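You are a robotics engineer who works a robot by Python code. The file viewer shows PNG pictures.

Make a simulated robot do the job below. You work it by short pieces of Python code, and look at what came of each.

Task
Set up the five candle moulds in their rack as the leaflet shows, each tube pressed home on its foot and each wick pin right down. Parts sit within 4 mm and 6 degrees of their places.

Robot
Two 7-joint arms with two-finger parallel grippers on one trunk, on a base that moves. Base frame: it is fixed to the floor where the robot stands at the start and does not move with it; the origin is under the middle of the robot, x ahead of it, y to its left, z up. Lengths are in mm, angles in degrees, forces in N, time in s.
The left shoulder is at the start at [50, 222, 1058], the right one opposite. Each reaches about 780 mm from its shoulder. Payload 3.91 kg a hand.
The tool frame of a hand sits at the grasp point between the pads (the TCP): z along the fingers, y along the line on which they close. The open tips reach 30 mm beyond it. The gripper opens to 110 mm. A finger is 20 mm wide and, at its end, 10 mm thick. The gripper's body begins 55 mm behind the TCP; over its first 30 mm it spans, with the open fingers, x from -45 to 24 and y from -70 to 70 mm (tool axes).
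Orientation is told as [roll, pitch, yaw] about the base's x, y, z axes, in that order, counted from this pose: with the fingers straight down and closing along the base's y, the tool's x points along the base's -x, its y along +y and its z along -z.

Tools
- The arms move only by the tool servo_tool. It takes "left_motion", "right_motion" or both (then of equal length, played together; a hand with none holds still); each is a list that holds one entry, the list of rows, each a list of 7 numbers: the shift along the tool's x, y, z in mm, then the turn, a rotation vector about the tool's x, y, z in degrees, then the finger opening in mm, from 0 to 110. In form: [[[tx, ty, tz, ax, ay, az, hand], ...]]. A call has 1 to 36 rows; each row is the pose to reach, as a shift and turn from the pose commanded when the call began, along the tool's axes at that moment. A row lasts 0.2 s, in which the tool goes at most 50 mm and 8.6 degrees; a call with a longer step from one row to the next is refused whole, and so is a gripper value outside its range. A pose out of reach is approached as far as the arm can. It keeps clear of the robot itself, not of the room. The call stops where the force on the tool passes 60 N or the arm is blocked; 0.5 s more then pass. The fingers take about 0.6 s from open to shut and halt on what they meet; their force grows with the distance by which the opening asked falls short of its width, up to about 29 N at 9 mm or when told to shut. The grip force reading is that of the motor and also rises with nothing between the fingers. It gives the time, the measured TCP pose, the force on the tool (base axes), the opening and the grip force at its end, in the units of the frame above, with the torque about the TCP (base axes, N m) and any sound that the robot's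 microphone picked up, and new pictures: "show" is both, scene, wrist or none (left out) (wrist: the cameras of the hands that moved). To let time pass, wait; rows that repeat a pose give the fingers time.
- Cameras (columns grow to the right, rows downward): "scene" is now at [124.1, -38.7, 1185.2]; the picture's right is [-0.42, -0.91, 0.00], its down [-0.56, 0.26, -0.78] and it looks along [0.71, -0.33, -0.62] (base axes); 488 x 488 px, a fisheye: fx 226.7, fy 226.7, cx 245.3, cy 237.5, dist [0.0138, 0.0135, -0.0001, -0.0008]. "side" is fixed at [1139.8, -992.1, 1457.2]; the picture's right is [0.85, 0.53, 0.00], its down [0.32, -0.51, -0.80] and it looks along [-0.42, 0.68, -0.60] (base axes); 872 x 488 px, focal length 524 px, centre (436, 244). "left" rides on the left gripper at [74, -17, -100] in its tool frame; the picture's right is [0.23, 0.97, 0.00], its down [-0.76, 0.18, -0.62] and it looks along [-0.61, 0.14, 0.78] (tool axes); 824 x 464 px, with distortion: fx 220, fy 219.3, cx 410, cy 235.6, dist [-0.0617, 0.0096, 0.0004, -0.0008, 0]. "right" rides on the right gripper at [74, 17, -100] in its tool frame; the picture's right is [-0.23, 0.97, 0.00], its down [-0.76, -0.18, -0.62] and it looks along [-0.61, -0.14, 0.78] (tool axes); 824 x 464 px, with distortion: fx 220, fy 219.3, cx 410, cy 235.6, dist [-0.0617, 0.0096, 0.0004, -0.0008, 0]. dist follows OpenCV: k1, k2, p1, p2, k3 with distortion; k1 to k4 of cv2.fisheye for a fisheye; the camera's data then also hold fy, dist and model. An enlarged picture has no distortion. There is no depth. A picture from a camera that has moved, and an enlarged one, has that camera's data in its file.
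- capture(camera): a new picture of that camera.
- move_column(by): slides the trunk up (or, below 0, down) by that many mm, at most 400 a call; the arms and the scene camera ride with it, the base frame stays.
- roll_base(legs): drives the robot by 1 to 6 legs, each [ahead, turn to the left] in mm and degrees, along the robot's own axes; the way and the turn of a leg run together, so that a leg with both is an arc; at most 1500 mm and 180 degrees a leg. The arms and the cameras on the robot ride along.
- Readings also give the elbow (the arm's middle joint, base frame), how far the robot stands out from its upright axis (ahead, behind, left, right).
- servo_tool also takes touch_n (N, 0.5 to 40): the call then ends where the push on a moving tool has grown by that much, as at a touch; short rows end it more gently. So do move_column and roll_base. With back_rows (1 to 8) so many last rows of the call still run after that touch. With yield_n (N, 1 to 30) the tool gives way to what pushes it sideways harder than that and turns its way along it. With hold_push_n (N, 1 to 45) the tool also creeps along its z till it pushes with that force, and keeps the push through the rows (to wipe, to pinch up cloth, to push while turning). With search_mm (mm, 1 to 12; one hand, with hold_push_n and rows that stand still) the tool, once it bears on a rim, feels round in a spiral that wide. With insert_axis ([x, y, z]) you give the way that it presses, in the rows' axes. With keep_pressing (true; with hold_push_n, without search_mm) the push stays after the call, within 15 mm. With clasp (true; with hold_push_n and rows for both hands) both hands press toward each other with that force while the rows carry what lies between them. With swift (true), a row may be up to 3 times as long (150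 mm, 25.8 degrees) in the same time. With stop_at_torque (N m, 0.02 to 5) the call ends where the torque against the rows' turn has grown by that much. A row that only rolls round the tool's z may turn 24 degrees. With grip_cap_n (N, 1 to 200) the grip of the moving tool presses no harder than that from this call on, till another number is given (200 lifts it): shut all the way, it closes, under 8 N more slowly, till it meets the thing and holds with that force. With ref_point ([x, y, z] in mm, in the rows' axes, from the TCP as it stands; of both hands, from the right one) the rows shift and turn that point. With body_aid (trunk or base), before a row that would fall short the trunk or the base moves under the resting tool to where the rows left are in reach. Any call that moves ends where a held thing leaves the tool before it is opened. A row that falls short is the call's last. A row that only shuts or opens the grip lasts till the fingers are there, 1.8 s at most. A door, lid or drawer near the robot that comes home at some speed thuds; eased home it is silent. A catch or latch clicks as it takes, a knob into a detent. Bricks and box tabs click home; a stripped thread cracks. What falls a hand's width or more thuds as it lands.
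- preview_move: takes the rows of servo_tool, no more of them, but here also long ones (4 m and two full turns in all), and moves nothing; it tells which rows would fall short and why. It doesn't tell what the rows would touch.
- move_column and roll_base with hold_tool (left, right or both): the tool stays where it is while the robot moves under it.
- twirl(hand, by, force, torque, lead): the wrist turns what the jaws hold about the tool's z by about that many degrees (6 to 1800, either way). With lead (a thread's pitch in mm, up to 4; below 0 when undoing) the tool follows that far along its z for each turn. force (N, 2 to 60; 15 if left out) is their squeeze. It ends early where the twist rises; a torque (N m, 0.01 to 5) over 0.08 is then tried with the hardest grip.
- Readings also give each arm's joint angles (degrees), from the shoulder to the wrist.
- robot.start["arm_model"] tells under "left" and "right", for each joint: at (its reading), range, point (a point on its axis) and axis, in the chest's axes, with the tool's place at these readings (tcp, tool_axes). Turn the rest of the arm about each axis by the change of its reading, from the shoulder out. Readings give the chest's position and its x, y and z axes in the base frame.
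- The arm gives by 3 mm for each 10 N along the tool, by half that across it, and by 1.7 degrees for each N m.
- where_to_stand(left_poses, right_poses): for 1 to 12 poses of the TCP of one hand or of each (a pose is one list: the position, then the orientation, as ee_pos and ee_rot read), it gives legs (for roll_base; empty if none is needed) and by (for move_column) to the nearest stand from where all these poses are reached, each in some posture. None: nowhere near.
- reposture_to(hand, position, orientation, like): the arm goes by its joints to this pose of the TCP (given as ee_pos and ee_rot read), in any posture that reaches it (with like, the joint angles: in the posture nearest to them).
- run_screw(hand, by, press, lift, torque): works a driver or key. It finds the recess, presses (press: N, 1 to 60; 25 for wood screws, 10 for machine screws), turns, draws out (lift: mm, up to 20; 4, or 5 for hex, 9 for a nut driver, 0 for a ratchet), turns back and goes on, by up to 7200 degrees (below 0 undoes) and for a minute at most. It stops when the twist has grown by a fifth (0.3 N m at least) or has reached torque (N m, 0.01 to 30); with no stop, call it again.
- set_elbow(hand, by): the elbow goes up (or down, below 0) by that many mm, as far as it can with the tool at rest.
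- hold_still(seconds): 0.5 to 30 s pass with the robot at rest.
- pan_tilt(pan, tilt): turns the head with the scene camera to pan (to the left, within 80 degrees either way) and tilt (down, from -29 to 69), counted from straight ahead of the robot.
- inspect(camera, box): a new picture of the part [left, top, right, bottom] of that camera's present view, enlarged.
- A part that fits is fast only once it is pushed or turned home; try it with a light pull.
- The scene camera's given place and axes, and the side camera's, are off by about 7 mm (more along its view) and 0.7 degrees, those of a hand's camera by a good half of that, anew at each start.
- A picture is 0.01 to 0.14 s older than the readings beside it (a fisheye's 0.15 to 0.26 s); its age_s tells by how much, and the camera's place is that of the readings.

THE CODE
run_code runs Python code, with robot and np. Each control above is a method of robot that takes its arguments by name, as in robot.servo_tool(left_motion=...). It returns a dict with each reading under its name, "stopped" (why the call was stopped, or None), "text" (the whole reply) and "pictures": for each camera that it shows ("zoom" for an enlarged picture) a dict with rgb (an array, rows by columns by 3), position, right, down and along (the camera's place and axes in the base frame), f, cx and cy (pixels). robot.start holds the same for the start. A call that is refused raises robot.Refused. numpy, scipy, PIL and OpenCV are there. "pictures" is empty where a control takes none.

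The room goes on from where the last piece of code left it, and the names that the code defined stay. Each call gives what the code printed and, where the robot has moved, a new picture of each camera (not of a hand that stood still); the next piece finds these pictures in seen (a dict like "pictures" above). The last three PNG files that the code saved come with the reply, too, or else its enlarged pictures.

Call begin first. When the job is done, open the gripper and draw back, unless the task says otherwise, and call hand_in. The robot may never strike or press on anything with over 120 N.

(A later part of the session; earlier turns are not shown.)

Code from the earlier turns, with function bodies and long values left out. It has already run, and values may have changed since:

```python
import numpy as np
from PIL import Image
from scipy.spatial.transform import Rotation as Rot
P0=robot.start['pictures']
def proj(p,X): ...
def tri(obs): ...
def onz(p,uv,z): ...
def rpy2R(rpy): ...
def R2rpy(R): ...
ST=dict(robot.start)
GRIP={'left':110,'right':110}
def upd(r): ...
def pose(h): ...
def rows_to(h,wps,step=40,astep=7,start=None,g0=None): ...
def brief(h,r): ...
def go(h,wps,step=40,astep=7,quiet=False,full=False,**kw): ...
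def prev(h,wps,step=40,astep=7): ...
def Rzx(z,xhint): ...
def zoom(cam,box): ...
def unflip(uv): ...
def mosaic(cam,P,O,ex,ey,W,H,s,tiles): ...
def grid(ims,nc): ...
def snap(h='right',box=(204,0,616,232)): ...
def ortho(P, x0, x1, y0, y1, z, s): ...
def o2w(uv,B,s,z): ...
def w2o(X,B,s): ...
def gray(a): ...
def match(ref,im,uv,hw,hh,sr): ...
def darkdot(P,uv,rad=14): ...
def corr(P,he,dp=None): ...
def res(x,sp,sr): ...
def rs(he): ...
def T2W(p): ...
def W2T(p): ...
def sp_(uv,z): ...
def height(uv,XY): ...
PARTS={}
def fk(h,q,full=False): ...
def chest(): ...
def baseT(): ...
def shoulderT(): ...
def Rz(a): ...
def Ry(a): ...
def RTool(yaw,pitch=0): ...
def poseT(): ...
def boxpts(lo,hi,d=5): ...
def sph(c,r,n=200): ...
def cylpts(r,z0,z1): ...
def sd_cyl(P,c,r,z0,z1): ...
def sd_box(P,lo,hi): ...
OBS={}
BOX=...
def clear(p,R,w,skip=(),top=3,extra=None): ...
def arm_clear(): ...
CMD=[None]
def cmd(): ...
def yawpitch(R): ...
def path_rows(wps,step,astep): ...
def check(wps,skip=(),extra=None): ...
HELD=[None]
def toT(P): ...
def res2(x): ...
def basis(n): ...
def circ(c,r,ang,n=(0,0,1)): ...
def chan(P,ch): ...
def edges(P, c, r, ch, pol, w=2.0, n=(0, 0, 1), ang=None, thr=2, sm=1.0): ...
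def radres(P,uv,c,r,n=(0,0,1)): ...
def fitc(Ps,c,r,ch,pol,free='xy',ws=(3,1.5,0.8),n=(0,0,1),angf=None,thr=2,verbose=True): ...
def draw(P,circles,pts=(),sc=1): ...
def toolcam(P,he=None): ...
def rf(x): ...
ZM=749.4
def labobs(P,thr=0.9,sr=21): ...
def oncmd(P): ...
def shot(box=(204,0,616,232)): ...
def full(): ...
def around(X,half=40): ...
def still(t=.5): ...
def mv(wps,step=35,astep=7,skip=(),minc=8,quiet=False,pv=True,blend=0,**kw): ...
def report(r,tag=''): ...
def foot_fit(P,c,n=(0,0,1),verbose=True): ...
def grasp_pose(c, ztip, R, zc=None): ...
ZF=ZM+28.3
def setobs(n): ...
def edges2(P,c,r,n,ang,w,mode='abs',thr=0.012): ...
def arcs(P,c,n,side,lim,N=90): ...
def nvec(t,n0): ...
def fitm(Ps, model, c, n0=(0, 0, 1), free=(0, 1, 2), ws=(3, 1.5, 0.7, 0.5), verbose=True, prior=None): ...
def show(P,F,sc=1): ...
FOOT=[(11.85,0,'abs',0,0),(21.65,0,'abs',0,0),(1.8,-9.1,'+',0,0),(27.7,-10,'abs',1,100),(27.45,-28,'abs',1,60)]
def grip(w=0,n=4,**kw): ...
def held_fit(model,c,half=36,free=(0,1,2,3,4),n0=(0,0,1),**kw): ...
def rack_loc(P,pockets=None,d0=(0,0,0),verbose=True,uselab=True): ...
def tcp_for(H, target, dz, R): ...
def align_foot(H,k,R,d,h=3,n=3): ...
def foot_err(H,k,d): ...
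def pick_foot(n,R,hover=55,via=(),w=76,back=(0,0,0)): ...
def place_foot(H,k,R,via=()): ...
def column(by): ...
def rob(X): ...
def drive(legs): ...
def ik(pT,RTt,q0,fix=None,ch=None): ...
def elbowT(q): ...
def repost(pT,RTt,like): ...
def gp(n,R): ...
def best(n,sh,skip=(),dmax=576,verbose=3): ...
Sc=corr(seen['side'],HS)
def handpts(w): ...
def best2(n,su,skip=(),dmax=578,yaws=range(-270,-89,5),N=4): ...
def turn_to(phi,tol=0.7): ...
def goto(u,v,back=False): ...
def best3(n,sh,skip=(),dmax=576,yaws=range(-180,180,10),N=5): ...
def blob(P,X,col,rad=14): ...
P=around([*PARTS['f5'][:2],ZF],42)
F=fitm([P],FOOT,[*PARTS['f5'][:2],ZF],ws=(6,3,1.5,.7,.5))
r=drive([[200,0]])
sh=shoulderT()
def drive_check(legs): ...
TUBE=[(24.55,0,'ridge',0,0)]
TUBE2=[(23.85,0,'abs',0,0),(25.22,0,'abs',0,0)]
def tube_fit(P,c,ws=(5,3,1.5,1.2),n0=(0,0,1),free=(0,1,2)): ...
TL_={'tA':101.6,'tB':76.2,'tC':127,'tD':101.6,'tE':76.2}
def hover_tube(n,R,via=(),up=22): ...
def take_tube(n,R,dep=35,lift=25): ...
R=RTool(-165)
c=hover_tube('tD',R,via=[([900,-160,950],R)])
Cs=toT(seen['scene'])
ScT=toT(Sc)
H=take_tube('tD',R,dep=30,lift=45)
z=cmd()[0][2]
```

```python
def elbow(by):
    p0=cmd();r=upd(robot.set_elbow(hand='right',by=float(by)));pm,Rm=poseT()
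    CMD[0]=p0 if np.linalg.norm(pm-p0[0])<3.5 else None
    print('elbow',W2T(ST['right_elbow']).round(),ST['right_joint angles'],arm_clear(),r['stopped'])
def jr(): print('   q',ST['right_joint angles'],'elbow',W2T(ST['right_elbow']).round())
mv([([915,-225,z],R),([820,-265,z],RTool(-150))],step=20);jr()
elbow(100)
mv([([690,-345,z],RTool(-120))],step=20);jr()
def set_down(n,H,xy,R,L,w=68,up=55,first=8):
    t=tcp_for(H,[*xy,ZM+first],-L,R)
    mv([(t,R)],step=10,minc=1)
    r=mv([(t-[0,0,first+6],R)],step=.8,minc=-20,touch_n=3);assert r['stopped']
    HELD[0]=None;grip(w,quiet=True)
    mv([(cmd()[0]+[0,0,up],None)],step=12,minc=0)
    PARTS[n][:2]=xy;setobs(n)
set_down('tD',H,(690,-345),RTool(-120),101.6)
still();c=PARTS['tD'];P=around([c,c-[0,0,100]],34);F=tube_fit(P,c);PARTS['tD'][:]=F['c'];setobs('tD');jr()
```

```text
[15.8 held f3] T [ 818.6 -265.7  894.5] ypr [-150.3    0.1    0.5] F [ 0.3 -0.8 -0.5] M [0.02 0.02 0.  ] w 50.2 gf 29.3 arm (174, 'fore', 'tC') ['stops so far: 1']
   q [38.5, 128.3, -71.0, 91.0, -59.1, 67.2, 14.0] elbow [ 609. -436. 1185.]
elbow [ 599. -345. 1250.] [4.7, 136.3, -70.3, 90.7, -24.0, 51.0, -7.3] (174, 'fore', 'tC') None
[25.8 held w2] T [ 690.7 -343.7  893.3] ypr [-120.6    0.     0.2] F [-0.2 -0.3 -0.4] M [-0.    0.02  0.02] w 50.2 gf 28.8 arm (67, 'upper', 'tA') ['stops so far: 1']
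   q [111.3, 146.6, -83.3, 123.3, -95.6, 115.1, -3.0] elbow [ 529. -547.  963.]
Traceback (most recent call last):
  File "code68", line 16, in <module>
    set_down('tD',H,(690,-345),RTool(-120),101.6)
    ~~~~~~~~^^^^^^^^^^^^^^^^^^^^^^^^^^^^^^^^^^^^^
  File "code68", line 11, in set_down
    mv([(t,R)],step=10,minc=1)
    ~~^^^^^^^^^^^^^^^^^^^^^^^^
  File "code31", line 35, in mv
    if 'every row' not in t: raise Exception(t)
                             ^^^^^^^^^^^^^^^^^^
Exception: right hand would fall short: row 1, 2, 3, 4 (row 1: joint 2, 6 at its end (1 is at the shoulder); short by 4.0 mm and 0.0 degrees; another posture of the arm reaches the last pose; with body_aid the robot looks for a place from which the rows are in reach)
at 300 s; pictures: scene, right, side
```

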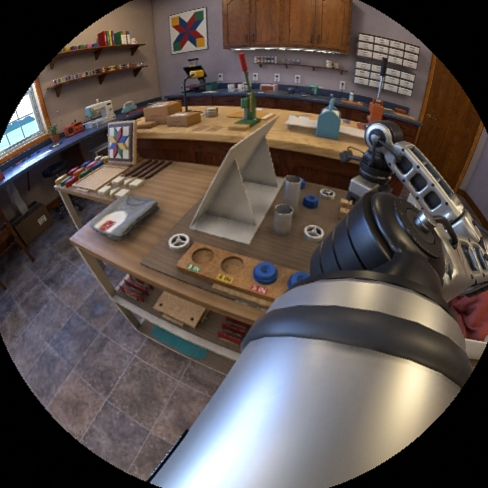

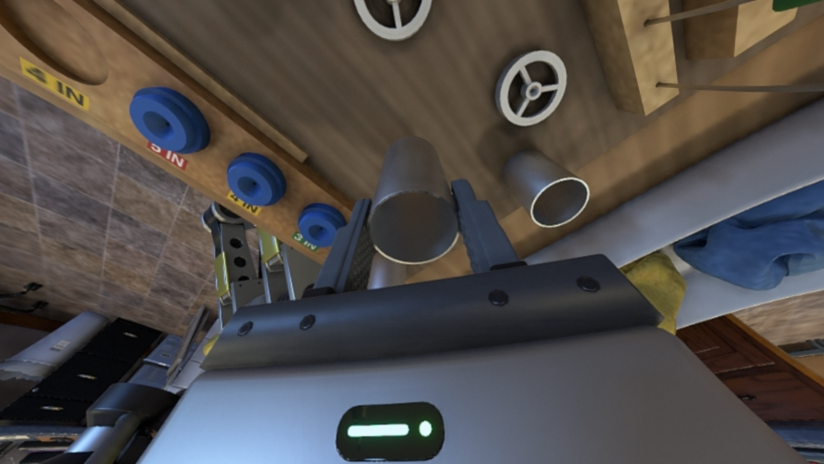

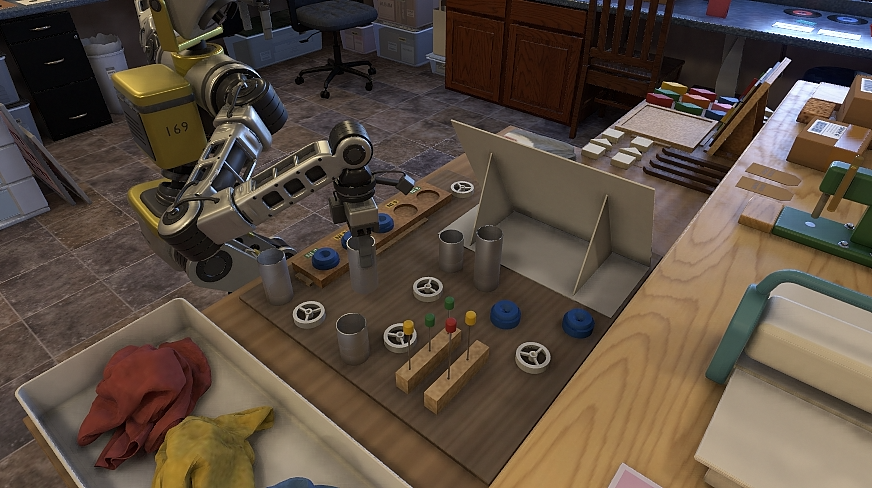

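```python
def j2need(p,R):
    # J2 when the elbow lies level on the outer side
    c,Rc=chest();w=Rc.T@(T2W(np.array(p)-190*R[:,2])-c)-[50,-222.2,0];D=np.linalg.norm(w)
    off=np.degrees(np.arccos(min(1,(D*D+298.3**2-288.6**2)/(2*D*298.3))));az=np.degrees(np.arctan2(-w[1],w[0]))
    return round(az+off),round(D)
print(j2need([690,-345,850],R),j2need([675,-225,850],R))
mv([([690,-260,z],RTool(-110))],step=12);jr()
elbow(150)
mv([([675,-225,z],RTool(-100))],step=12);jr()
set_down('tD',H,(675,-225),RTool(-100),101.6)
still();c=PARTS['tD'];P=around([c,c-[0,0,100]],34);F=tube_fit(P,c);PARTS['tD'][:]=F['c'];setobs('tD');jr()
```

```text
(146, 311) (124, 304)
[32.7 held w2] T [ 694.1 -257.2  893.7] ypr [-110.6   -0.2    0.2] F [-0.7 -0.2 -1.5] M [ 0.01 -0.04  0.01] w 50.2 gf 28.8 arm (117, 'upper', 'tA') ['stops so far: 1']
   q [95.3, 132.3, -84.5, 122.5, -88.2, 100.1, 2.9] elbow [ 589. -521. 1034.]
elbow [ 568. -499. 1182.] [53.8, 138.7, -72.5, 122.6, -71.4, 69.7, -2.5] (172, 'fore', 'leaf') None
[32.6 held w2] T [ 673.6 -224.   895. ] ypr [-100.    -0.2    0. ] F [ 0.5  0.3 -0.5] M [-0.01 -0.02 -0.02] w 50.2 gf 28.8 arm (142, 'fore', 'leaf') ['stops so far: 1']
   q [52.6, 134.3, -67.6, 125.4, -72.3, 71.2, -4.8] elbow [ 585. -482. 1174.]
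[8.0 held table] T [ 673.3 -225.   858.9] ypr [-100.1   -0.2    0. ] F [-0.4 -0.6  0.2] M [-0.02 -0.02 -0.01] w 50.2 gf 28.9 arm (133, 'fore', 'leaf') ['stops so far: 1']
[-6.0 held table] T [ 673.1 -224.5  850.6] ypr [-100.1   -0.1    0.1] F [ 0.4  0.7 -1.2] M [ 0.03 -0.05 -0.01] w 50.2 gf 28.9 arm (132, 'fore', 'leaf') ['stops so far: 1', "stopped in row 15 (right hand): the force on the tool changed by as much as was asked; the commanded pose now lies on the row's line, as far along as "]
[52.0 fing tB] T [ 673.6 -224.7  904.2] ypr [-100.1   -0.1    0.1] F [ 0.1 -0.5 -0.9] M [ 0.01 -0.03  0.02] w 68.1 gf 0.0 arm (145, 'fore', 'leaf') ['stops so far: 1']
  fit [ 673.74 -225.85  850.13    0.      0.  ] inl 238 / 240 med [0.01, -0.0]
   q [51.8, 135.2, -65.9, 125.0, -70.6, 71.9, -5.6] elbow [ 582. -485. 1181.]
at 313 s; pictures: scene, right, side, 506_zoom.png
```

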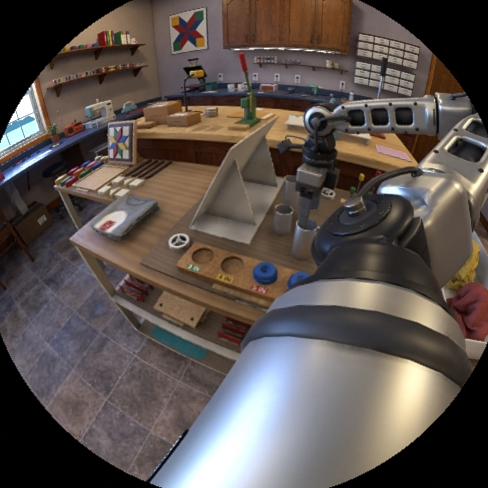

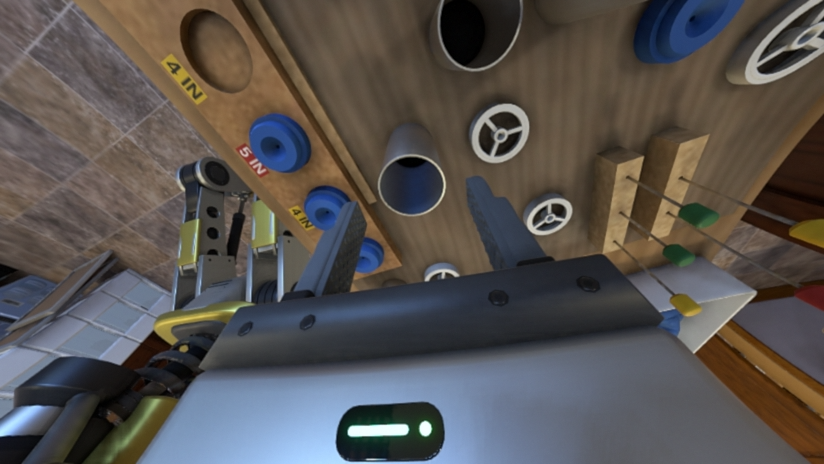

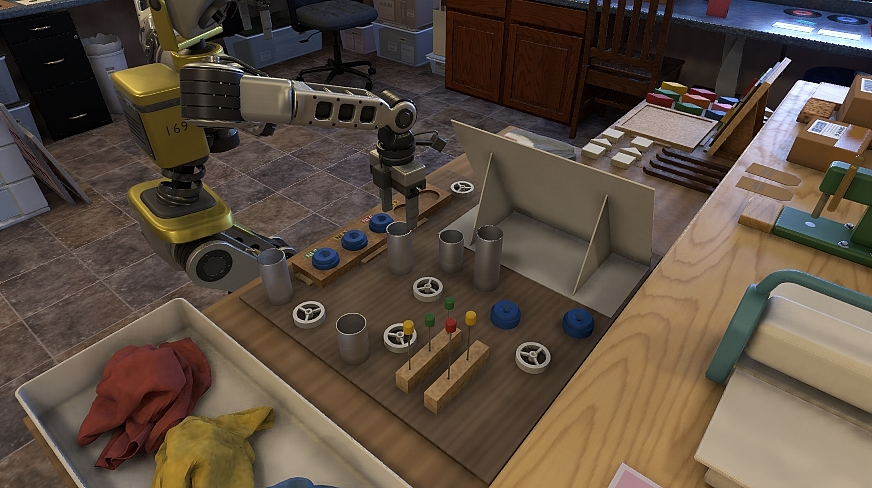

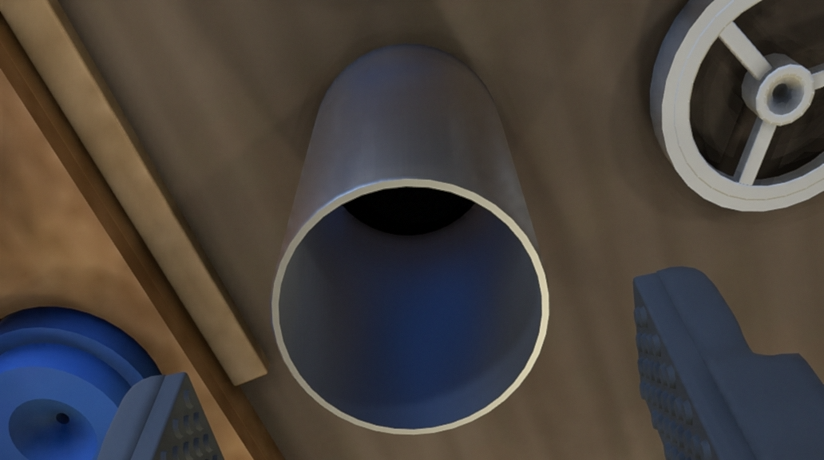

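```python
_check=check
def check(wps,skip=(),extra=None):
    rows,g=path_rows(wps,30,10);p0,Ra=cmd()
    j=max(j2need(p0+Ra@rw[:3],Ra@Rot.from_rotvec(np.radians(rw[3:6])).as_matrix())[0] for rw in rows)
    if j>141: raise Exception(f'J2 need {j}')
    return _check(wps,skip,extra)
mv([([700,-230,940],RTool(-110),72),([860,-230,940],RTool(-190))],step=22);jr()
R=RTool(-195)
H=pick_foot('f3',R,via=[([922,-212,915],R)],w=72);jr()
mv([([922,-215,940],R),([700,-210,940],RTool(-100))],step=22);jr()
```

```text
[32.7 fing tC] T [ 859.9 -230.4  938.5] ypr [170.2   0.    0.1] F [-0.3 -0.   0. ] M [ 0.01  0.02 -0.01] w 72.1 gf 0.1 arm (167, 'fore', 'leaf') ['stops so far: 1']
   q [30.5, 121.7, -56.9, 74.9, -57.6, 78.1, 50.4] elbow [ 630. -403. 1180.]
[32.3 fing tC] T [ 919.4 -210.6  840.5] ypr [165.3   0.    0.4] F [ 0.4 -0.1 -0.4] M [-0.01  0.02  0.03] w 72.1 gf 0.1 arm (116, 'fore', 'leaf') ['stops so far: 1']
  fit [ 925.81 -211.63  779.7     0.      0.  ] inl 292 / 316 med [-0.0, -0.05, 0.03, 0.04, 0.01]
[8.5 fing f3] T [ 923.9 -212.2  789.9] ypr [165.2  -0.4  -0.1] F [-0.5  0.1  0.3] M [-0.    0.02 -0.01] w 72.1 gf 0.1 arm (79, 'fore', 'tC') ['stops so far: 1']
[-13.2 fing f3] T [ 924.  -212.3  790.1] ypr [165.3  -0.4  -0.1] F [-0.3 -0.3  0.1] M [ 0.01 -0.01  0.01] w 53.9 gf 29.0 arm (79, 'fore', 'tC') ['stops so far: 1']
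[24.5 fing table] T [ 925.1 -211.1  845.9] ypr [165.2  -0.4  -0.1] F [ 0.5  0.2 -1.3] M [-0.02  0.03  0.  ] w 53.9 gf 28.7 arm (120, 'fore', 'leaf') ['stops so far: 1']
  fit [ 925.29 -211.51  833.25   -0.27    0.3 ] inl 279 / 295 med [0.04, -0.03, 0.01, 0.06, -0.06]
[-0.53  0.01 11.94] [-0.01 -0.   -1.  ]
   q [21.6, 99.0, -47.0, 47.3, -66.1, 78.0, 46.2] elbow [ 676. -346. 1085.]
[23.9 held tC] T [ 700.1 -210.7  940.2] ypr [-99.9   0.   -0.1] F [-0.1 -0.  -0.7] M [-0.01  0.01  0.01] w 53.9 gf 28.9 arm (148, 'fore', 'leaf') ['stops so far: 1']
   q [51.1, 132.0, -58.8, 116.6, -67.3, 79.3, -8.7] elbow [ 590. -475. 1176.]
at 328 s; pictures: scene, right, side, a.png
```

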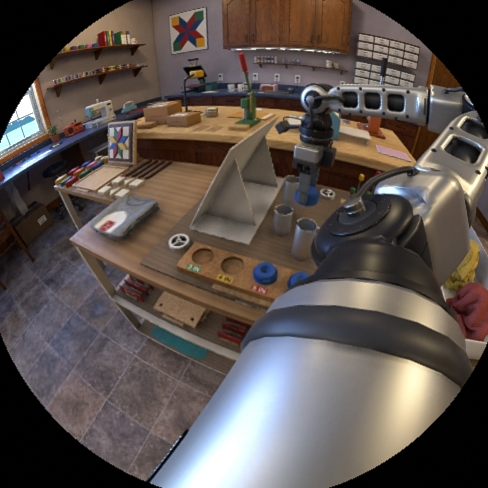

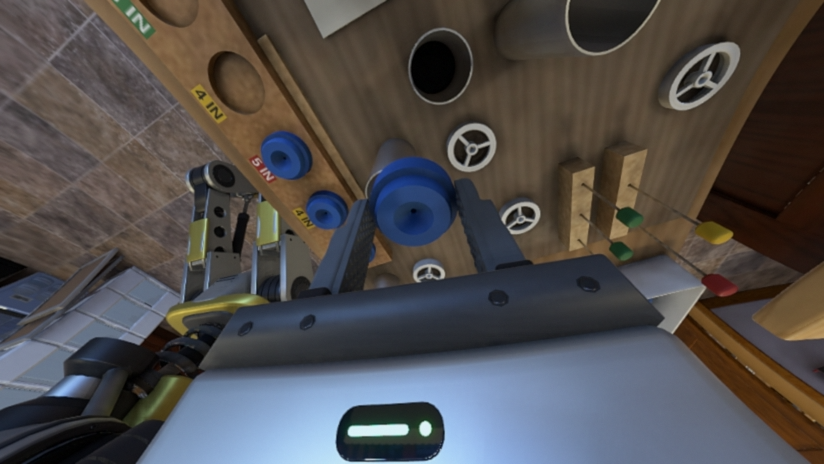

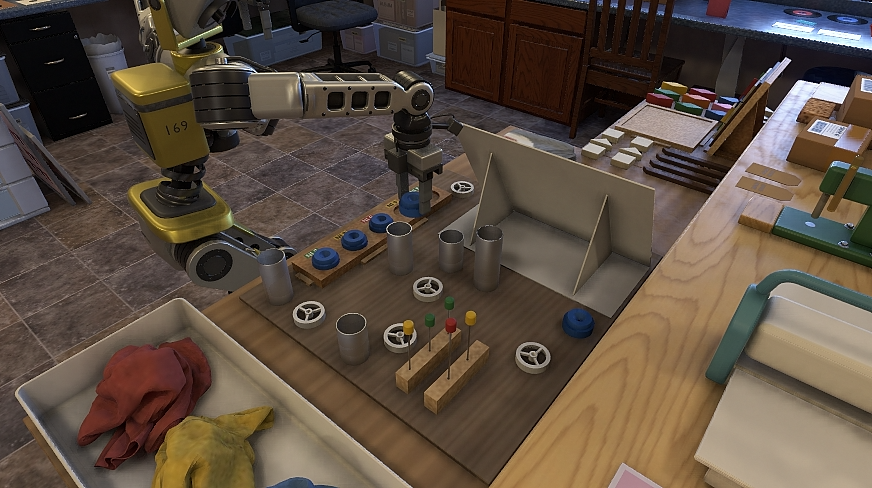

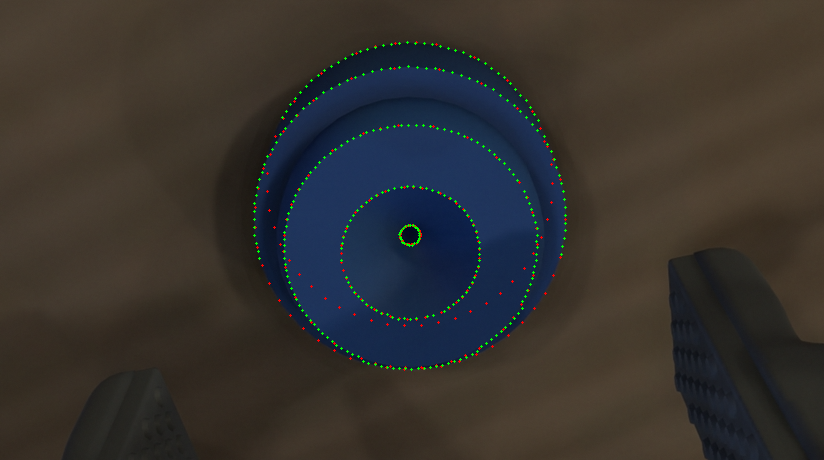

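```python
mv([([590,-150,925],RTool(-30))],step=22,blend=.4);jr()
mv([([556,-60,880],RTool(0))],step=18,blend=.4);jr()
mv([([556,-1,860],RTool(0))],step=15,blend=.4);jr()
assert arm_clear()[0]>20
place_foot(H,0,RTool(0));jr()
```

```text
[33.8 cam leaf] T [ 587.9 -149.5  926.1] ypr [-30.    0.1   0. ] F [ 0.2 -0.2 -0.3] M [ 0.03  0.01 -0.03] w 53.9 gf 29.1 arm (107, 'fore', 'leaf') ['stops so far: 1']
   q [53.0, 118.1, -47.7, 134.0, -72.3, 84.7, -46.7] elbow [ 635. -435. 1135.]
[45.5 body leaf] T [555.7 -59.8 877.8] ypr [ 0.2  0.  -0.1] F [-0.1 -0.  -1.2] M [-0.01  0.01 -0.01] w 53.9 gf 29.1 arm (59, 'fore', 'leaf') ['stops so far: 1']
   q [45.6, 88.3, -40.3, 126.4, -87.8, 95.1, -60.6] elbow [ 679. -321. 1045.]
[47.9 held rack] T [556.7   0.1 859.3] ypr [ 0.1  0.  -0.2] F [ 0.1  0.  -1.4] M [0.01 0.01 0.02] w 53.9 gf 29.2 arm (24, 'fore', 'leaf') ['stops so far: 1']
   q [48.5, 72.7, -42.5, 114.2, -97.4, 101.4, -62.3] elbow [ 670. -257.  995.]
[27.8 held rack] T [555.9  -1.7 839.9] ypr [ 0.1  0.  -0.1] F [-0.1  0.5 -1.3] M [-0.02  0.02 -0.03] w 53.9 gf 29.3 arm (24, 'fore', 'leaf') ['stops so far: 1']
  foot bottom vs pocket top [ 0.6  -0.67 29.68]
  foot bottom vs pocket top [ 0.62 -0.5   4.98]
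  foot bottom vs pocket top [-0.58  0.27  0.52]
  foot bottom vs pocket top [-0.71  0.74 -1.36]
  foot bottom vs pocket top [-0.14 -0.49 -1.12]
  foot bottom vs pocket top [-0.07 -0.45 -3.1 ]
[-11.0 held rack] T [554.3  -0.2 803.5] ypr [ 0.1  0.  -0.1] F [0.5 0.2 0.6] M [-0.05 -0.03 -0.02] w 53.9 gf 29.1 arm (29, 'fore', 'leaf') ['stops so far: 1', "stopped in row 7 (right hand): the force on the tool changed by as much as was asked; the commanded pose now lies on the row's line, as far along as t"]
  foot bottom vs pocket top [-0.25  0.03 -7.74]
[16.5 fing rack] T [555.    1.  847.9] ypr [ 0.1  0.  -0.1] F [-0.4 -0.4 -0.3] M [-0.    0.02  0.  ] w 69.9 gf 0.0 arm (25, 'fore', 'leaf') ['stops so far: 1']
  fit [556.23   0.25 792.38   0.14  -0.19] inl 257 / 279 med [0.01, -0.04, 0.0, 0.03]
foot top vs pocket [-0.47  0.46 21.56]
   q [46.8, 72.9, -42.9, 114.5, -98.5, 99.6, -62.2] elbow [ 669. -260.  993.]
at 347 s; pictures: scene, right, side, a.png
```

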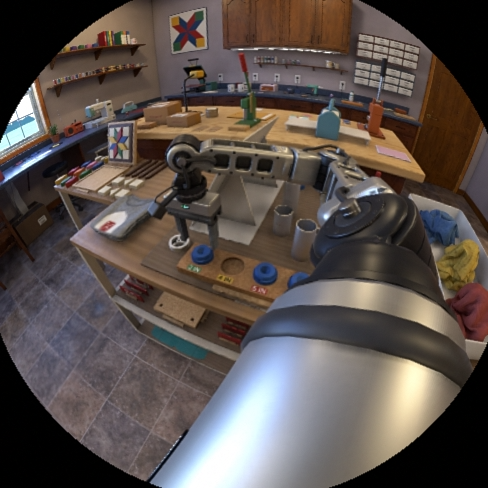

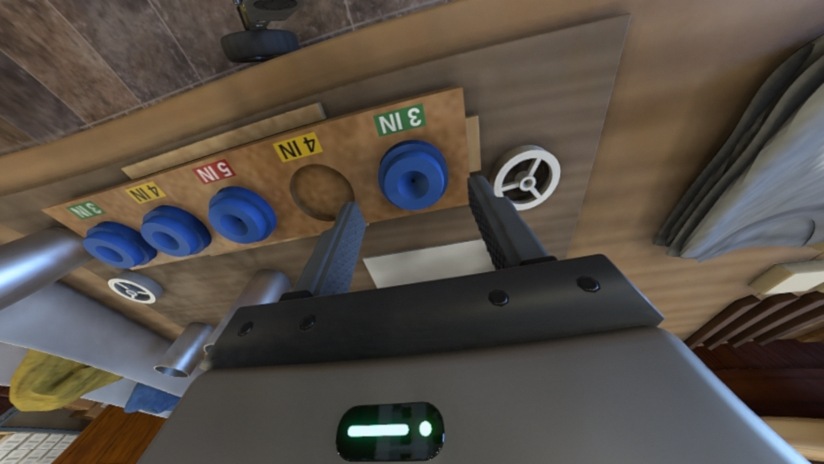

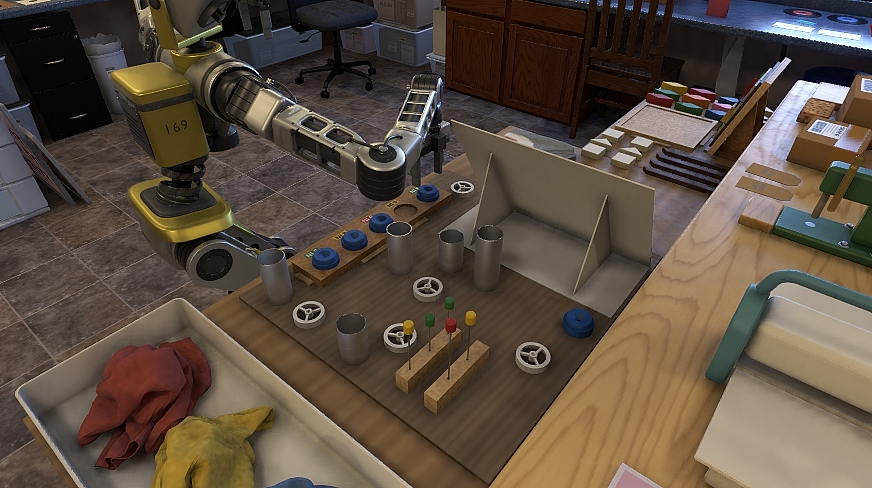

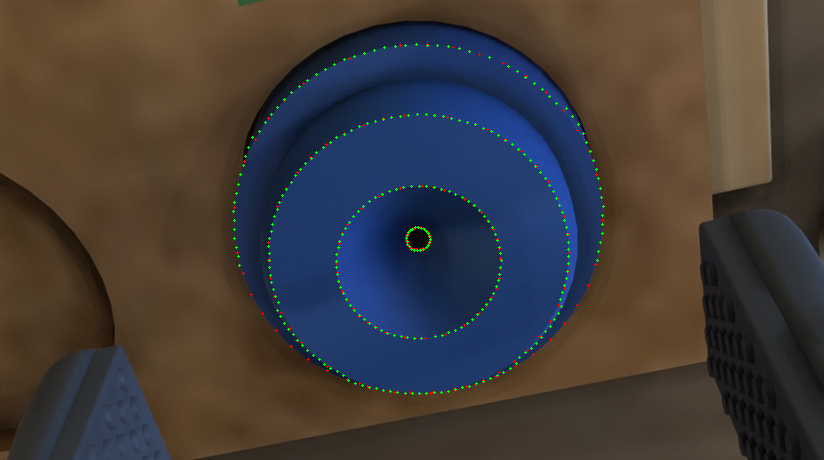

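```python
mv([([556,-70,890],RTool(0)),([590,-160,940],RTool(-40)),([720,-230,960],RTool(-130)),([850,-235,960],RTool(-165,15),72)],step=25);jr()
column(-30)
PARTS['f4'][:2]=[1041,-144];setobs('f4')
R=RTool(-165,30);g=grasp_pose(PARTS['f4'],ZM+10,R)
mv([([960,-200,920],RTool(-165,25))],step=18,blend=.4);jr()
mv([(g+[-20,-8,65],R)],step=15,blend=.4);jr()
still();P=around([*PARTS['f4'][:2],ZF],42);F=fitm([P],FOOT[:4],[*PARTS['f4'][:2],ZF],ws=(6,3,1.5,.7,.5))
Image.fromarray(show(P,F)).save('a.png')
```

```text
[32.1 fing m0] T [ 849.3 -236.1  958.7] ypr [-165.1   15.2   -0.1] F [-0.2  0.1  0.5] M [0.03 0.03 0.  ] w 71.9 gf 0.0 arm (187, 'fore', 'leaf') ['stops so far: 1']
   q [40.0, 131.3, -62.2, 92.9, -68.4, 64.0, 36.0] elbow [ 601. -448. 1199.]
col T [ 849.2 -235.7  927.8] ypr [-165.    15.1    0. ] F [ 0.1  0.2 -0.4] M [0.   0.05 0.  ] w 71.9 gf 0.0 arm (174, 'fore', 'leaf') ['stops so far: 1']
  shoulder [ 381. -304. 1024.]
[21.1 fing tC] T [ 959.9 -200.   920. ] ypr [-165.1   24.8   -0.3] F [-0.9 -0.4  0.3] M [-0.04 -0.02  0.03] w 71.9 gf 0.1 arm (142, 'fore', 'leaf') ['stops so far: 1']
   q [32.8, 114.2, -53.6, 66.3, -75.3, 60.0, 28.3] elbow [ 654. -392. 1124.]
[43.9 fing f4] T [1008.4 -154.8  850.2] ypr [-165.1   30.1   -0.3] F [ 0.2  1.  -0.9] M [-0.02 -0.    0.  ] w 71.9 gf 0.2 arm (87, 'fore', 'leaf') ['stops so far: 1']
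   q [25.7, 95.4, -39.3, 48.9, -90.3, 55.6, 26.9] elbow [ 676. -337. 1045.]
  fit [1039.31 -145.04  778.21    0.      0.  ] inl 276 / 277 med [0.01, -0.05, 0.04, 0.08]
at 358 s; pictures: scene, right, left, side, a.png
```

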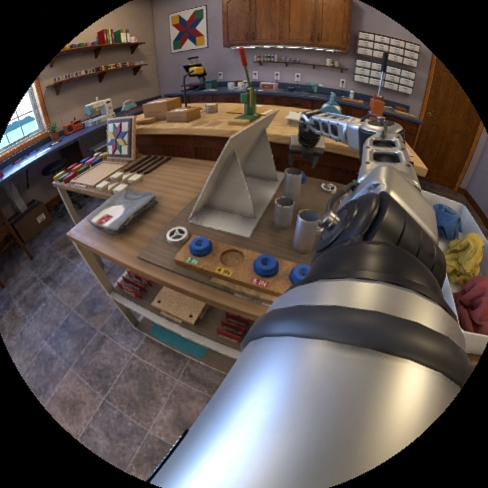

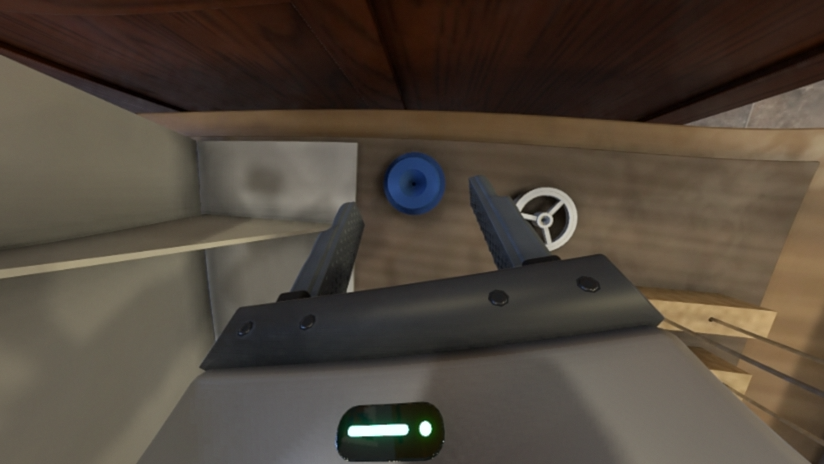

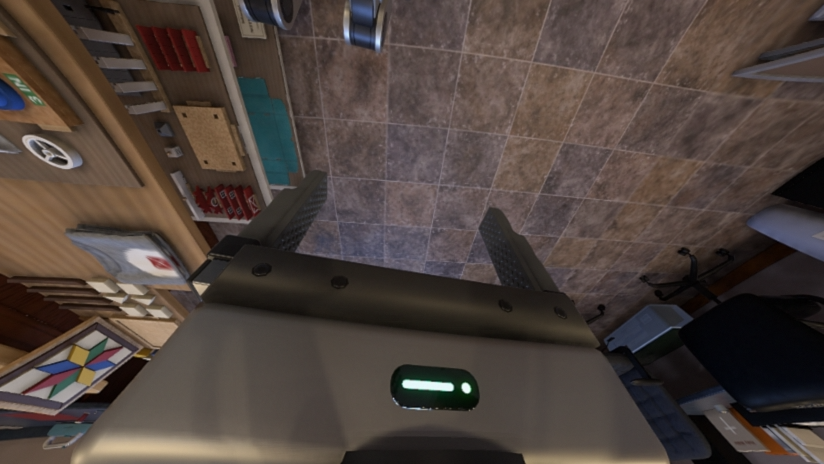

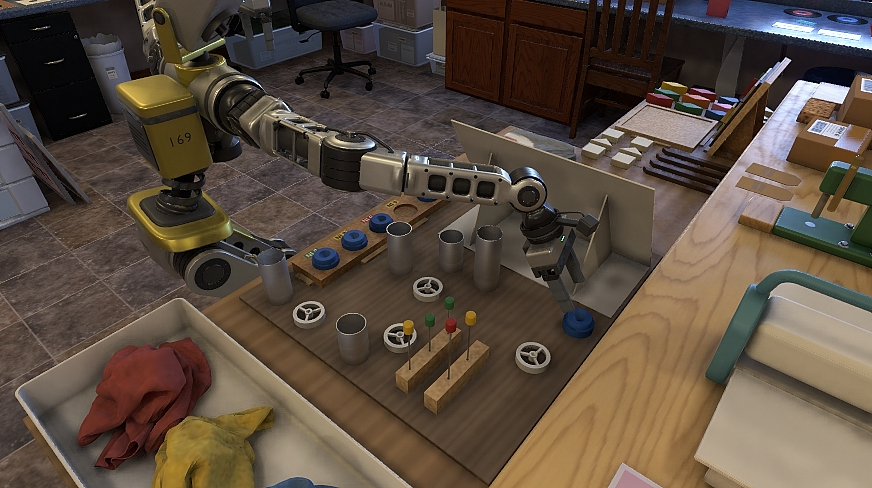

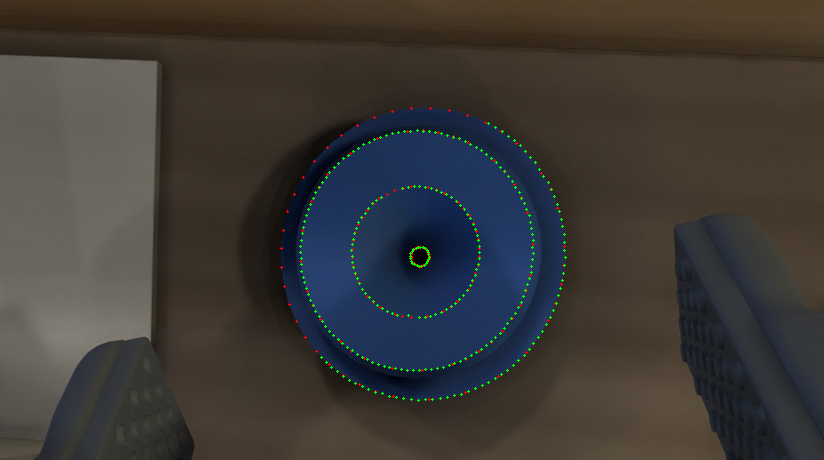

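```python
c=F['c'];PARTS['f4'][:2]=c[:2];setobs('f4');g=grasp_pose(c,c[2]-28+9.5,R)
mv([(g+[-5,-1,28],R,70)],step=8,skip=('f4',),minc=6);jr()
assert arm_clear()[0]>35
r=mv([(g,R)],step=5,minc=2,touch_n=6);assert not r['stopped'];jr()
r=grip();assert 52<r['right_width']<57
del OBS['f4']
off=np.array([-15,-6,55])
mv([(g+off,R)],step=10,minc=2)
still();H=held_fit(FOOT[:4],c+off);print(H['ct'],H['nt'])
HELD[0]=np.concatenate([circ(H['ct']+z*H['nt'],27.7,np.linspace(0,6.28,24),H['nt']) for z in(0,-28)])
def stage_search(H,pit,L,skip=()):
    out=[]
    for u in range(700,940,20):
        for v in range(-400,-140,20):
            if min(sd_cyl(np.array([[u,v,ZM+5]]),*o)[0] for o in OBS.values())<45 or min(sd_box(np.array([[u,v,ZM+5.]]),*BOX[b])[0] for b in('b1','b2'))<50: continue
            for yaw in range(-200,-89,15):
                Rr_=RTool(yaw,pit);t=tcp_for(H,[u,v,ZM],-L,Rr_);j,D=j2need(t,Rr_)
                if j>135 or D>570: continue
                cc=clear(t,Rr_,72,('table',)+tuple(skip),1,HELD[0])[0];out.append((cc[0],u,v,yaw,j,D,cc))
    out.sort(reverse=True);return out[:8]
for o in stage_search(H,30,28): print(o)
```

```text
[30.2 fing lbase] T [1023.1 -150.6  815.7] ypr [-165.    30.1   -0.3] F [ 0.8  0.  -0.9] M [ 0.02  0.   -0.02] w 69.7 gf 0.2 arm (64, 'fore', 'tC') ['stops so far: 1']
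   q [30.4, 85.6, -33.6, 38.3, -100.0, 56.6, 21.0] elbow [ 675. -313. 1005.]
[5.3 fing table] T [1027.4 -149.8  784. ] ypr [-165.    30.1   -0.3] F [-1.  -0.  -0.2] M [-0.    0.01  0.02] w 69.7 gf 0.3 arm (39, 'fore', 'tC') ['stops so far: 1']
   q [33.2, 80.7, -33.5, 32.2, -102.8, 54.4, 17.8] elbow [ 676. -300.  984.]
[-14.4 fing f4] T [1027.2 -149.5  785.4] ypr [-165.    30.1    0.1] F [ 0.3  0.6 -0.9] M [0.01 0.04 0.03] w 53.6 gf 28.9 arm (38, 'fore', 'tC') ['stops so far: 1']
[19.1 fing table] T [1012.5 -154.9  840.7] ypr [-165.    30.1    0.2] F [ 0.2  0.3 -0.5] M [-0.    0.03  0.02] w 53.6 gf 29.2 arm (86, 'fore', 'leaf') ['stops so far: 1']
  fit [1024.38 -151.09  832.99   -0.31    0.08] inl 272 / 280 med [0.03, -0.02, 0.0, 0.01]
[ 6.69  0.07 12.75] [ 0.5  -0.   -0.87]
(20.7, 840, -260, -185, 124, 364, (20.7, 'held', 'w2'))
(19.1, 840, -260, -200, 118, 375, (19.1, 'body', 'tC'))
(18.7, 920, -200, -95, 106, 535, (18.7, 'wrist', 'pY2'))
(18.6, 920, -240, -170, 116, 442, (18.6, 'fing', 'b1'))
(17.4, 840, -240, -155, 129, 370, (17.4, 'fing', 'tC'))
(17.3, 920, -200, -110, 111, 508, (17.3, 'wrist', 'pG2'))
(16.7, 840, -240, -140, 131, 384, (16.7, 'fing', 'w2'))
(16.3, 860, -240, -140, 128, 404, (16.3, 'fing', 'b1'))
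at 364 s; pictures: scene, right, side, 585_zoom.png
```

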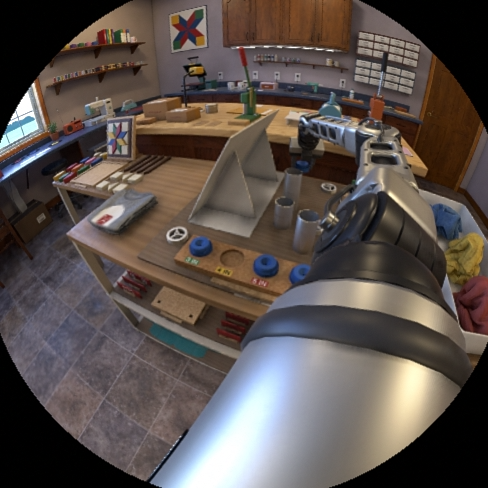

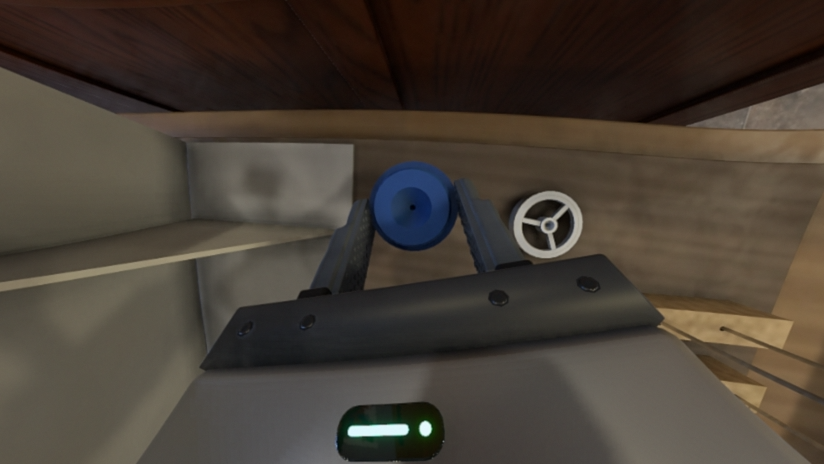

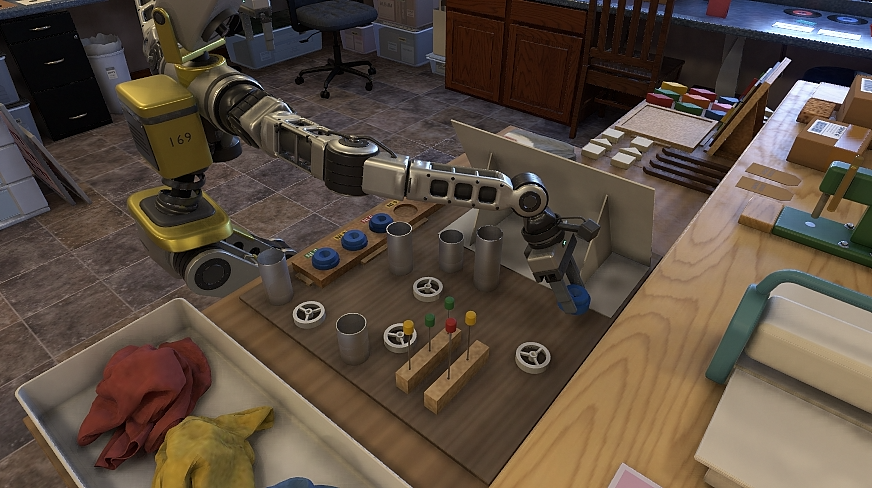

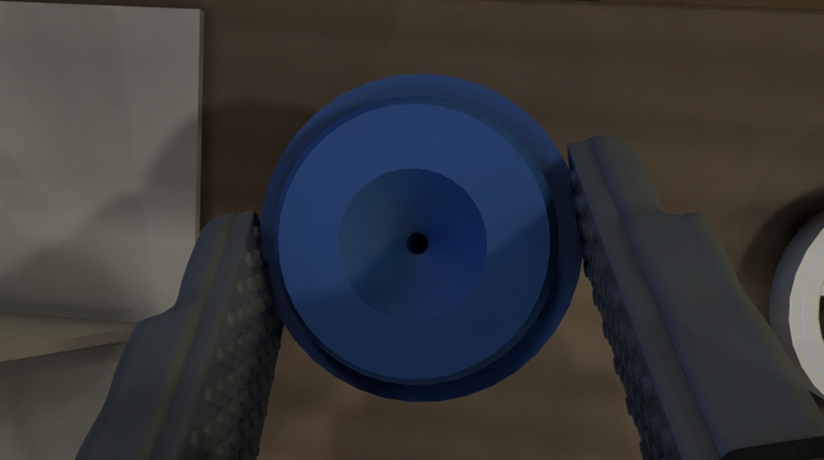

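```python
R=RTool(-170,30);t=tcp_for(H,[925,-240,ZM+45],-28,R)
mv([([985,-235,842],R),(t,R)],step=14);jr()
assert arm_clear()[0]>60
set_down('f4',H,(925,-240),R,28,w=70,up=50);jr()
mv([([915,-240,870],RTool(-185,10))],step=12);jr()
R=RTool(-190)
H=pick_foot('f4',R,w=72);jr()
```

```text
[18.8 body pG2] T [ 912.  -244.   831.7] ypr [-170.1   29.9    0.1] F [-0.4 -0.1 -1.6] M [ 0.   -0.03  0.  ] w 53.6 gf 29.0 arm (95, 'fore', 'tC') ['stops so far: 1']
   q [19.8, 124.8, -73.2, 90.7, -77.7, 26.0, 53.2] elbow [ 625. -384. 1175.]
[7.8 held table] T [ 912.2 -243.2  792.4] ypr [-170.1   29.9    0.1] F [-0.1  0.8 -0.2] M [-0.01  0.02 -0.04] w 53.6 gf 28.7 arm (65, 'fore', 'tC') ['stops so far: 1']
[-6.2 held table] T [ 912.7 -241.6  784.8] ypr [-170.    30.    -0.1] F [ 1.7 -0.3  1.2] M [-0.   -0.05  0.  ] w 53.6 gf 29.0 arm (61, 'fore', 'tC') ['stops so far: 1', "stopped in row 14 (right hand): the force on the tool changed by as much as was asked; the commanded pose now lies on the row's line, as far along as "]
[16.9 fing table] T [ 911.4 -242.4  835.1] ypr [-170.1   30.     0. ] F [0.8 0.1 0.2] M [ 0.   -0.03  0.03] w 69.7 gf 0.1 arm (99, 'fore', 'tC') ['stops so far: 1']
   q [19.4, 125.5, -72.6, 90.9, -76.6, 26.2, 52.5] elbow [ 627. -385. 1175.]
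[20.0 body tC] T [ 913.2 -241.1  871.3] ypr [174.8   9.8   0.2] F [ 0.4  1.2 -0.4] M [-0.01 -0.02  0.02] w 69.7 gf 0.1 arm (143, 'fore', 'tC') ['stops so far: 1']
   q [20.8, 118.2, -60.3, 68.9, -56.9, 62.5, 41.8] elbow [ 642. -379. 1145.]
[36.0 fing f4] T [ 925.3 -240.6  844.8] ypr [170.1   0.1  -0.2] F [-0.7  0.3 -0.2] M [ 0.02 -0.01 -0.01] w 71.7 gf 0.0 arm (127, 'fore', 'pY2') ['stops so far: 1']
  fit [ 924.53 -239.9   777.93    0.      0.  ] inl 299 / 322 med [-0.0, -0.03, 0.02, 0.05, -0.03]
[8.5 fing f4] T [ 923.4 -240.1  788.6] ypr [170.1   0.1  -0.2] F [ 0.2 -0.5  0.2] M [ 0.01  0.01 -0.03] w 71.7 gf 0.1 arm (89, 'fore', 'pG2') ['stops so far: 1']
[-14.0 fing f4] T [ 923.6 -240.2  788.5] ypr [170.1   0.1  -0.1] F [0.  0.7 0.4] M [0.01 0.01 0.01] w 54.8 gf 29.4 arm (89, 'fore', 'pG2') ['stops so far: 1']
[22.8 fing table] T [ 923.6 -239.4  843.6] ypr [170.1   0.1  -0.2] F [ 0.3  0.4 -1.9] M [-0.03 -0.    0.01] w 54.8 gf 28.8 arm (127, 'fore', 'pY2') ['stops so far: 1']
  fit [ 925.41 -240.14  832.07    0.02    0.03] inl 290 / 303 med [0.04, -0.03, -0.01, 0.03, -0.04]
[ 0.91  0.08 11.36] [ 0. -0. -1.]
   q [16.9, 107.1, -53.9, 50.7, -53.4, 74.7, 37.2] elbow [ 666. -352. 1098.]
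at 382 s; pictures: scene, right, side, a.png
```

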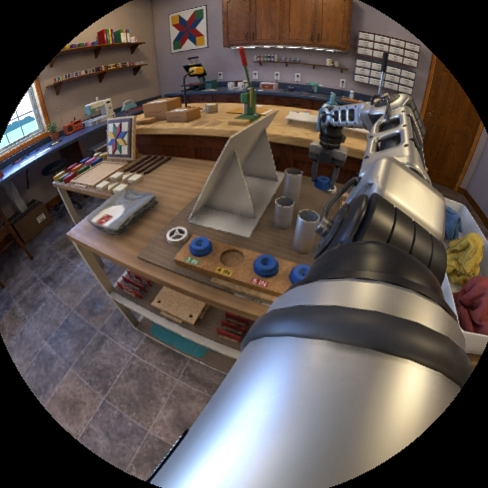

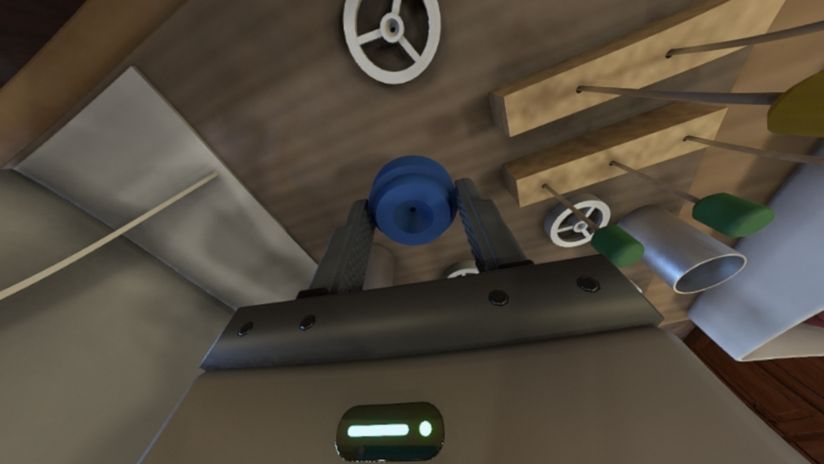

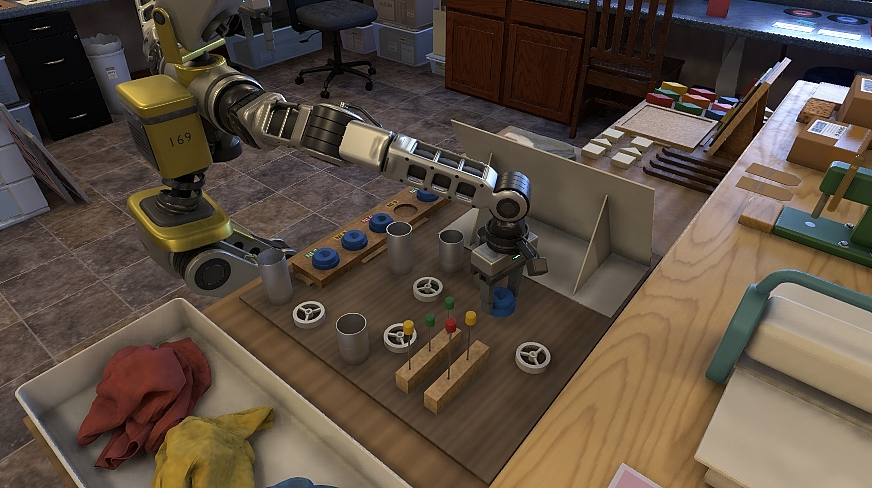

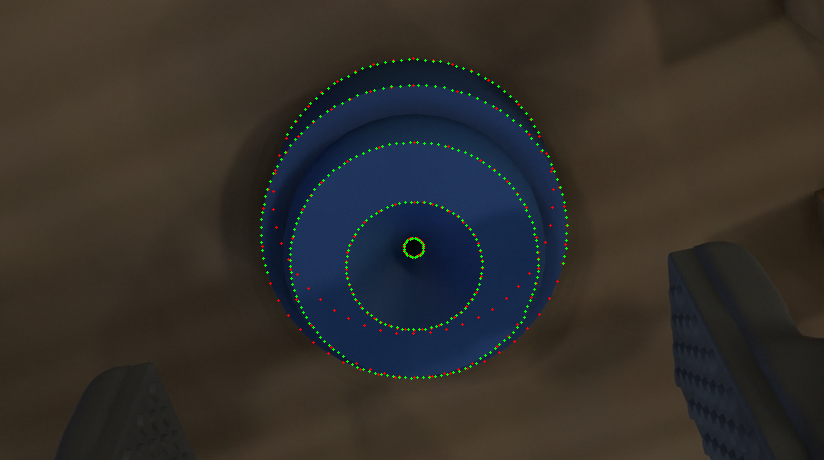

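```python
mv([([922,-235,935],R),([850,-230,940],RTool(-170))],step=22)
column(30)
mv([([700,-210,945],RTool(-100)),([590,-150,925],RTool(-30)),([556,-90,880],RTool(0))],step=25,blend=.4);jr()
place_foot(H,1,RTool(0));jr()
```

```text
[35.0 held tC] T [ 849.5 -230.4  940. ] ypr [-170.    -0.2    0.1] F [0.1 0.  0.1] M [0.   0.   0.01] w 54.8 gf 29.1 arm (166, 'fore', 'leaf') ['stops so far: 1']
col T [ 849.5 -229.9  969.9] ypr [-170.2   -0.2    0.2] F [-0.6  0.2 -0.8] M [-0.    0.03  0.01] w 54.8 gf 28.9 arm (183, 'fore', 'leaf') ['stops so far: 1']
  shoulder [ 381. -306. 1054.]
[35.0 cam leaf] T [557.2 -88.9 880.6] ypr [-0.1 -0.3  0.2] F [-0.3  0.6 -1. ] M [ 0.01 -0.01  0.02] w 54.8 gf 29.2 arm (72, 'fore', 'leaf') ['stops so far: 1']
   q [40.0, 97.9, -39.6, 131.5, -85.4, 86.4, -61.6] elbow [ 678. -355. 1086.]
[27.5 held m2] T [557.6 -83.7 839.9] ypr [-0.2  0.   0.2] F [ 0.  -0.2 -0.6] M [-0.03  0.01  0.  ] w 54.8 gf 29.8 arm (58, 'fore', 'leaf') ['stops so far: 1']
  foot bottom vs pocket top [ 1.02 -1.33 28.59]
  foot bottom vs pocket top [-0.53  0.68  4.68]
  foot bottom vs pocket top [-0.11  0.32  1.3 ]
  foot bottom vs pocket top [-0.33 -0.24 -3.34]
[-9.9 held rack] T [556.7 -82.6 802.7] ypr [-0.1  0.1  0.1] F [-0.3 -0.6  2.7] M [ 0.    0.06 -0.03] w 54.8 gf 29.5 arm (61, 'fore', 'leaf') ['stops so far: 1']
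  foot bottom vs pocket top [-0.44  0.17 -8.14]
[8.8 fing m2] T [556.6 -82.8 847.2] ypr [-0.2  0.1  0.2] F [-0.  -1.3  0.4] M [ 0.02  0.01 -0.01] w 69.6 gf 0.0 arm (59, 'fore', 'leaf') ['stops so far: 1']
  fit [555.45 -81.74 792.01   0.19  -0.12] inl 249 / 275 med [0.02, -0.03, 0.01, 0.04]
foot top vs pocket [-0.89  0.79 21.24]
   q [36.0, 95.7, -42.5, 130.3, -90.7, 82.1, -61.1] elbow [ 676. -345. 1076.]
at 403 s; pictures: scene, right, left, side, a.png
```

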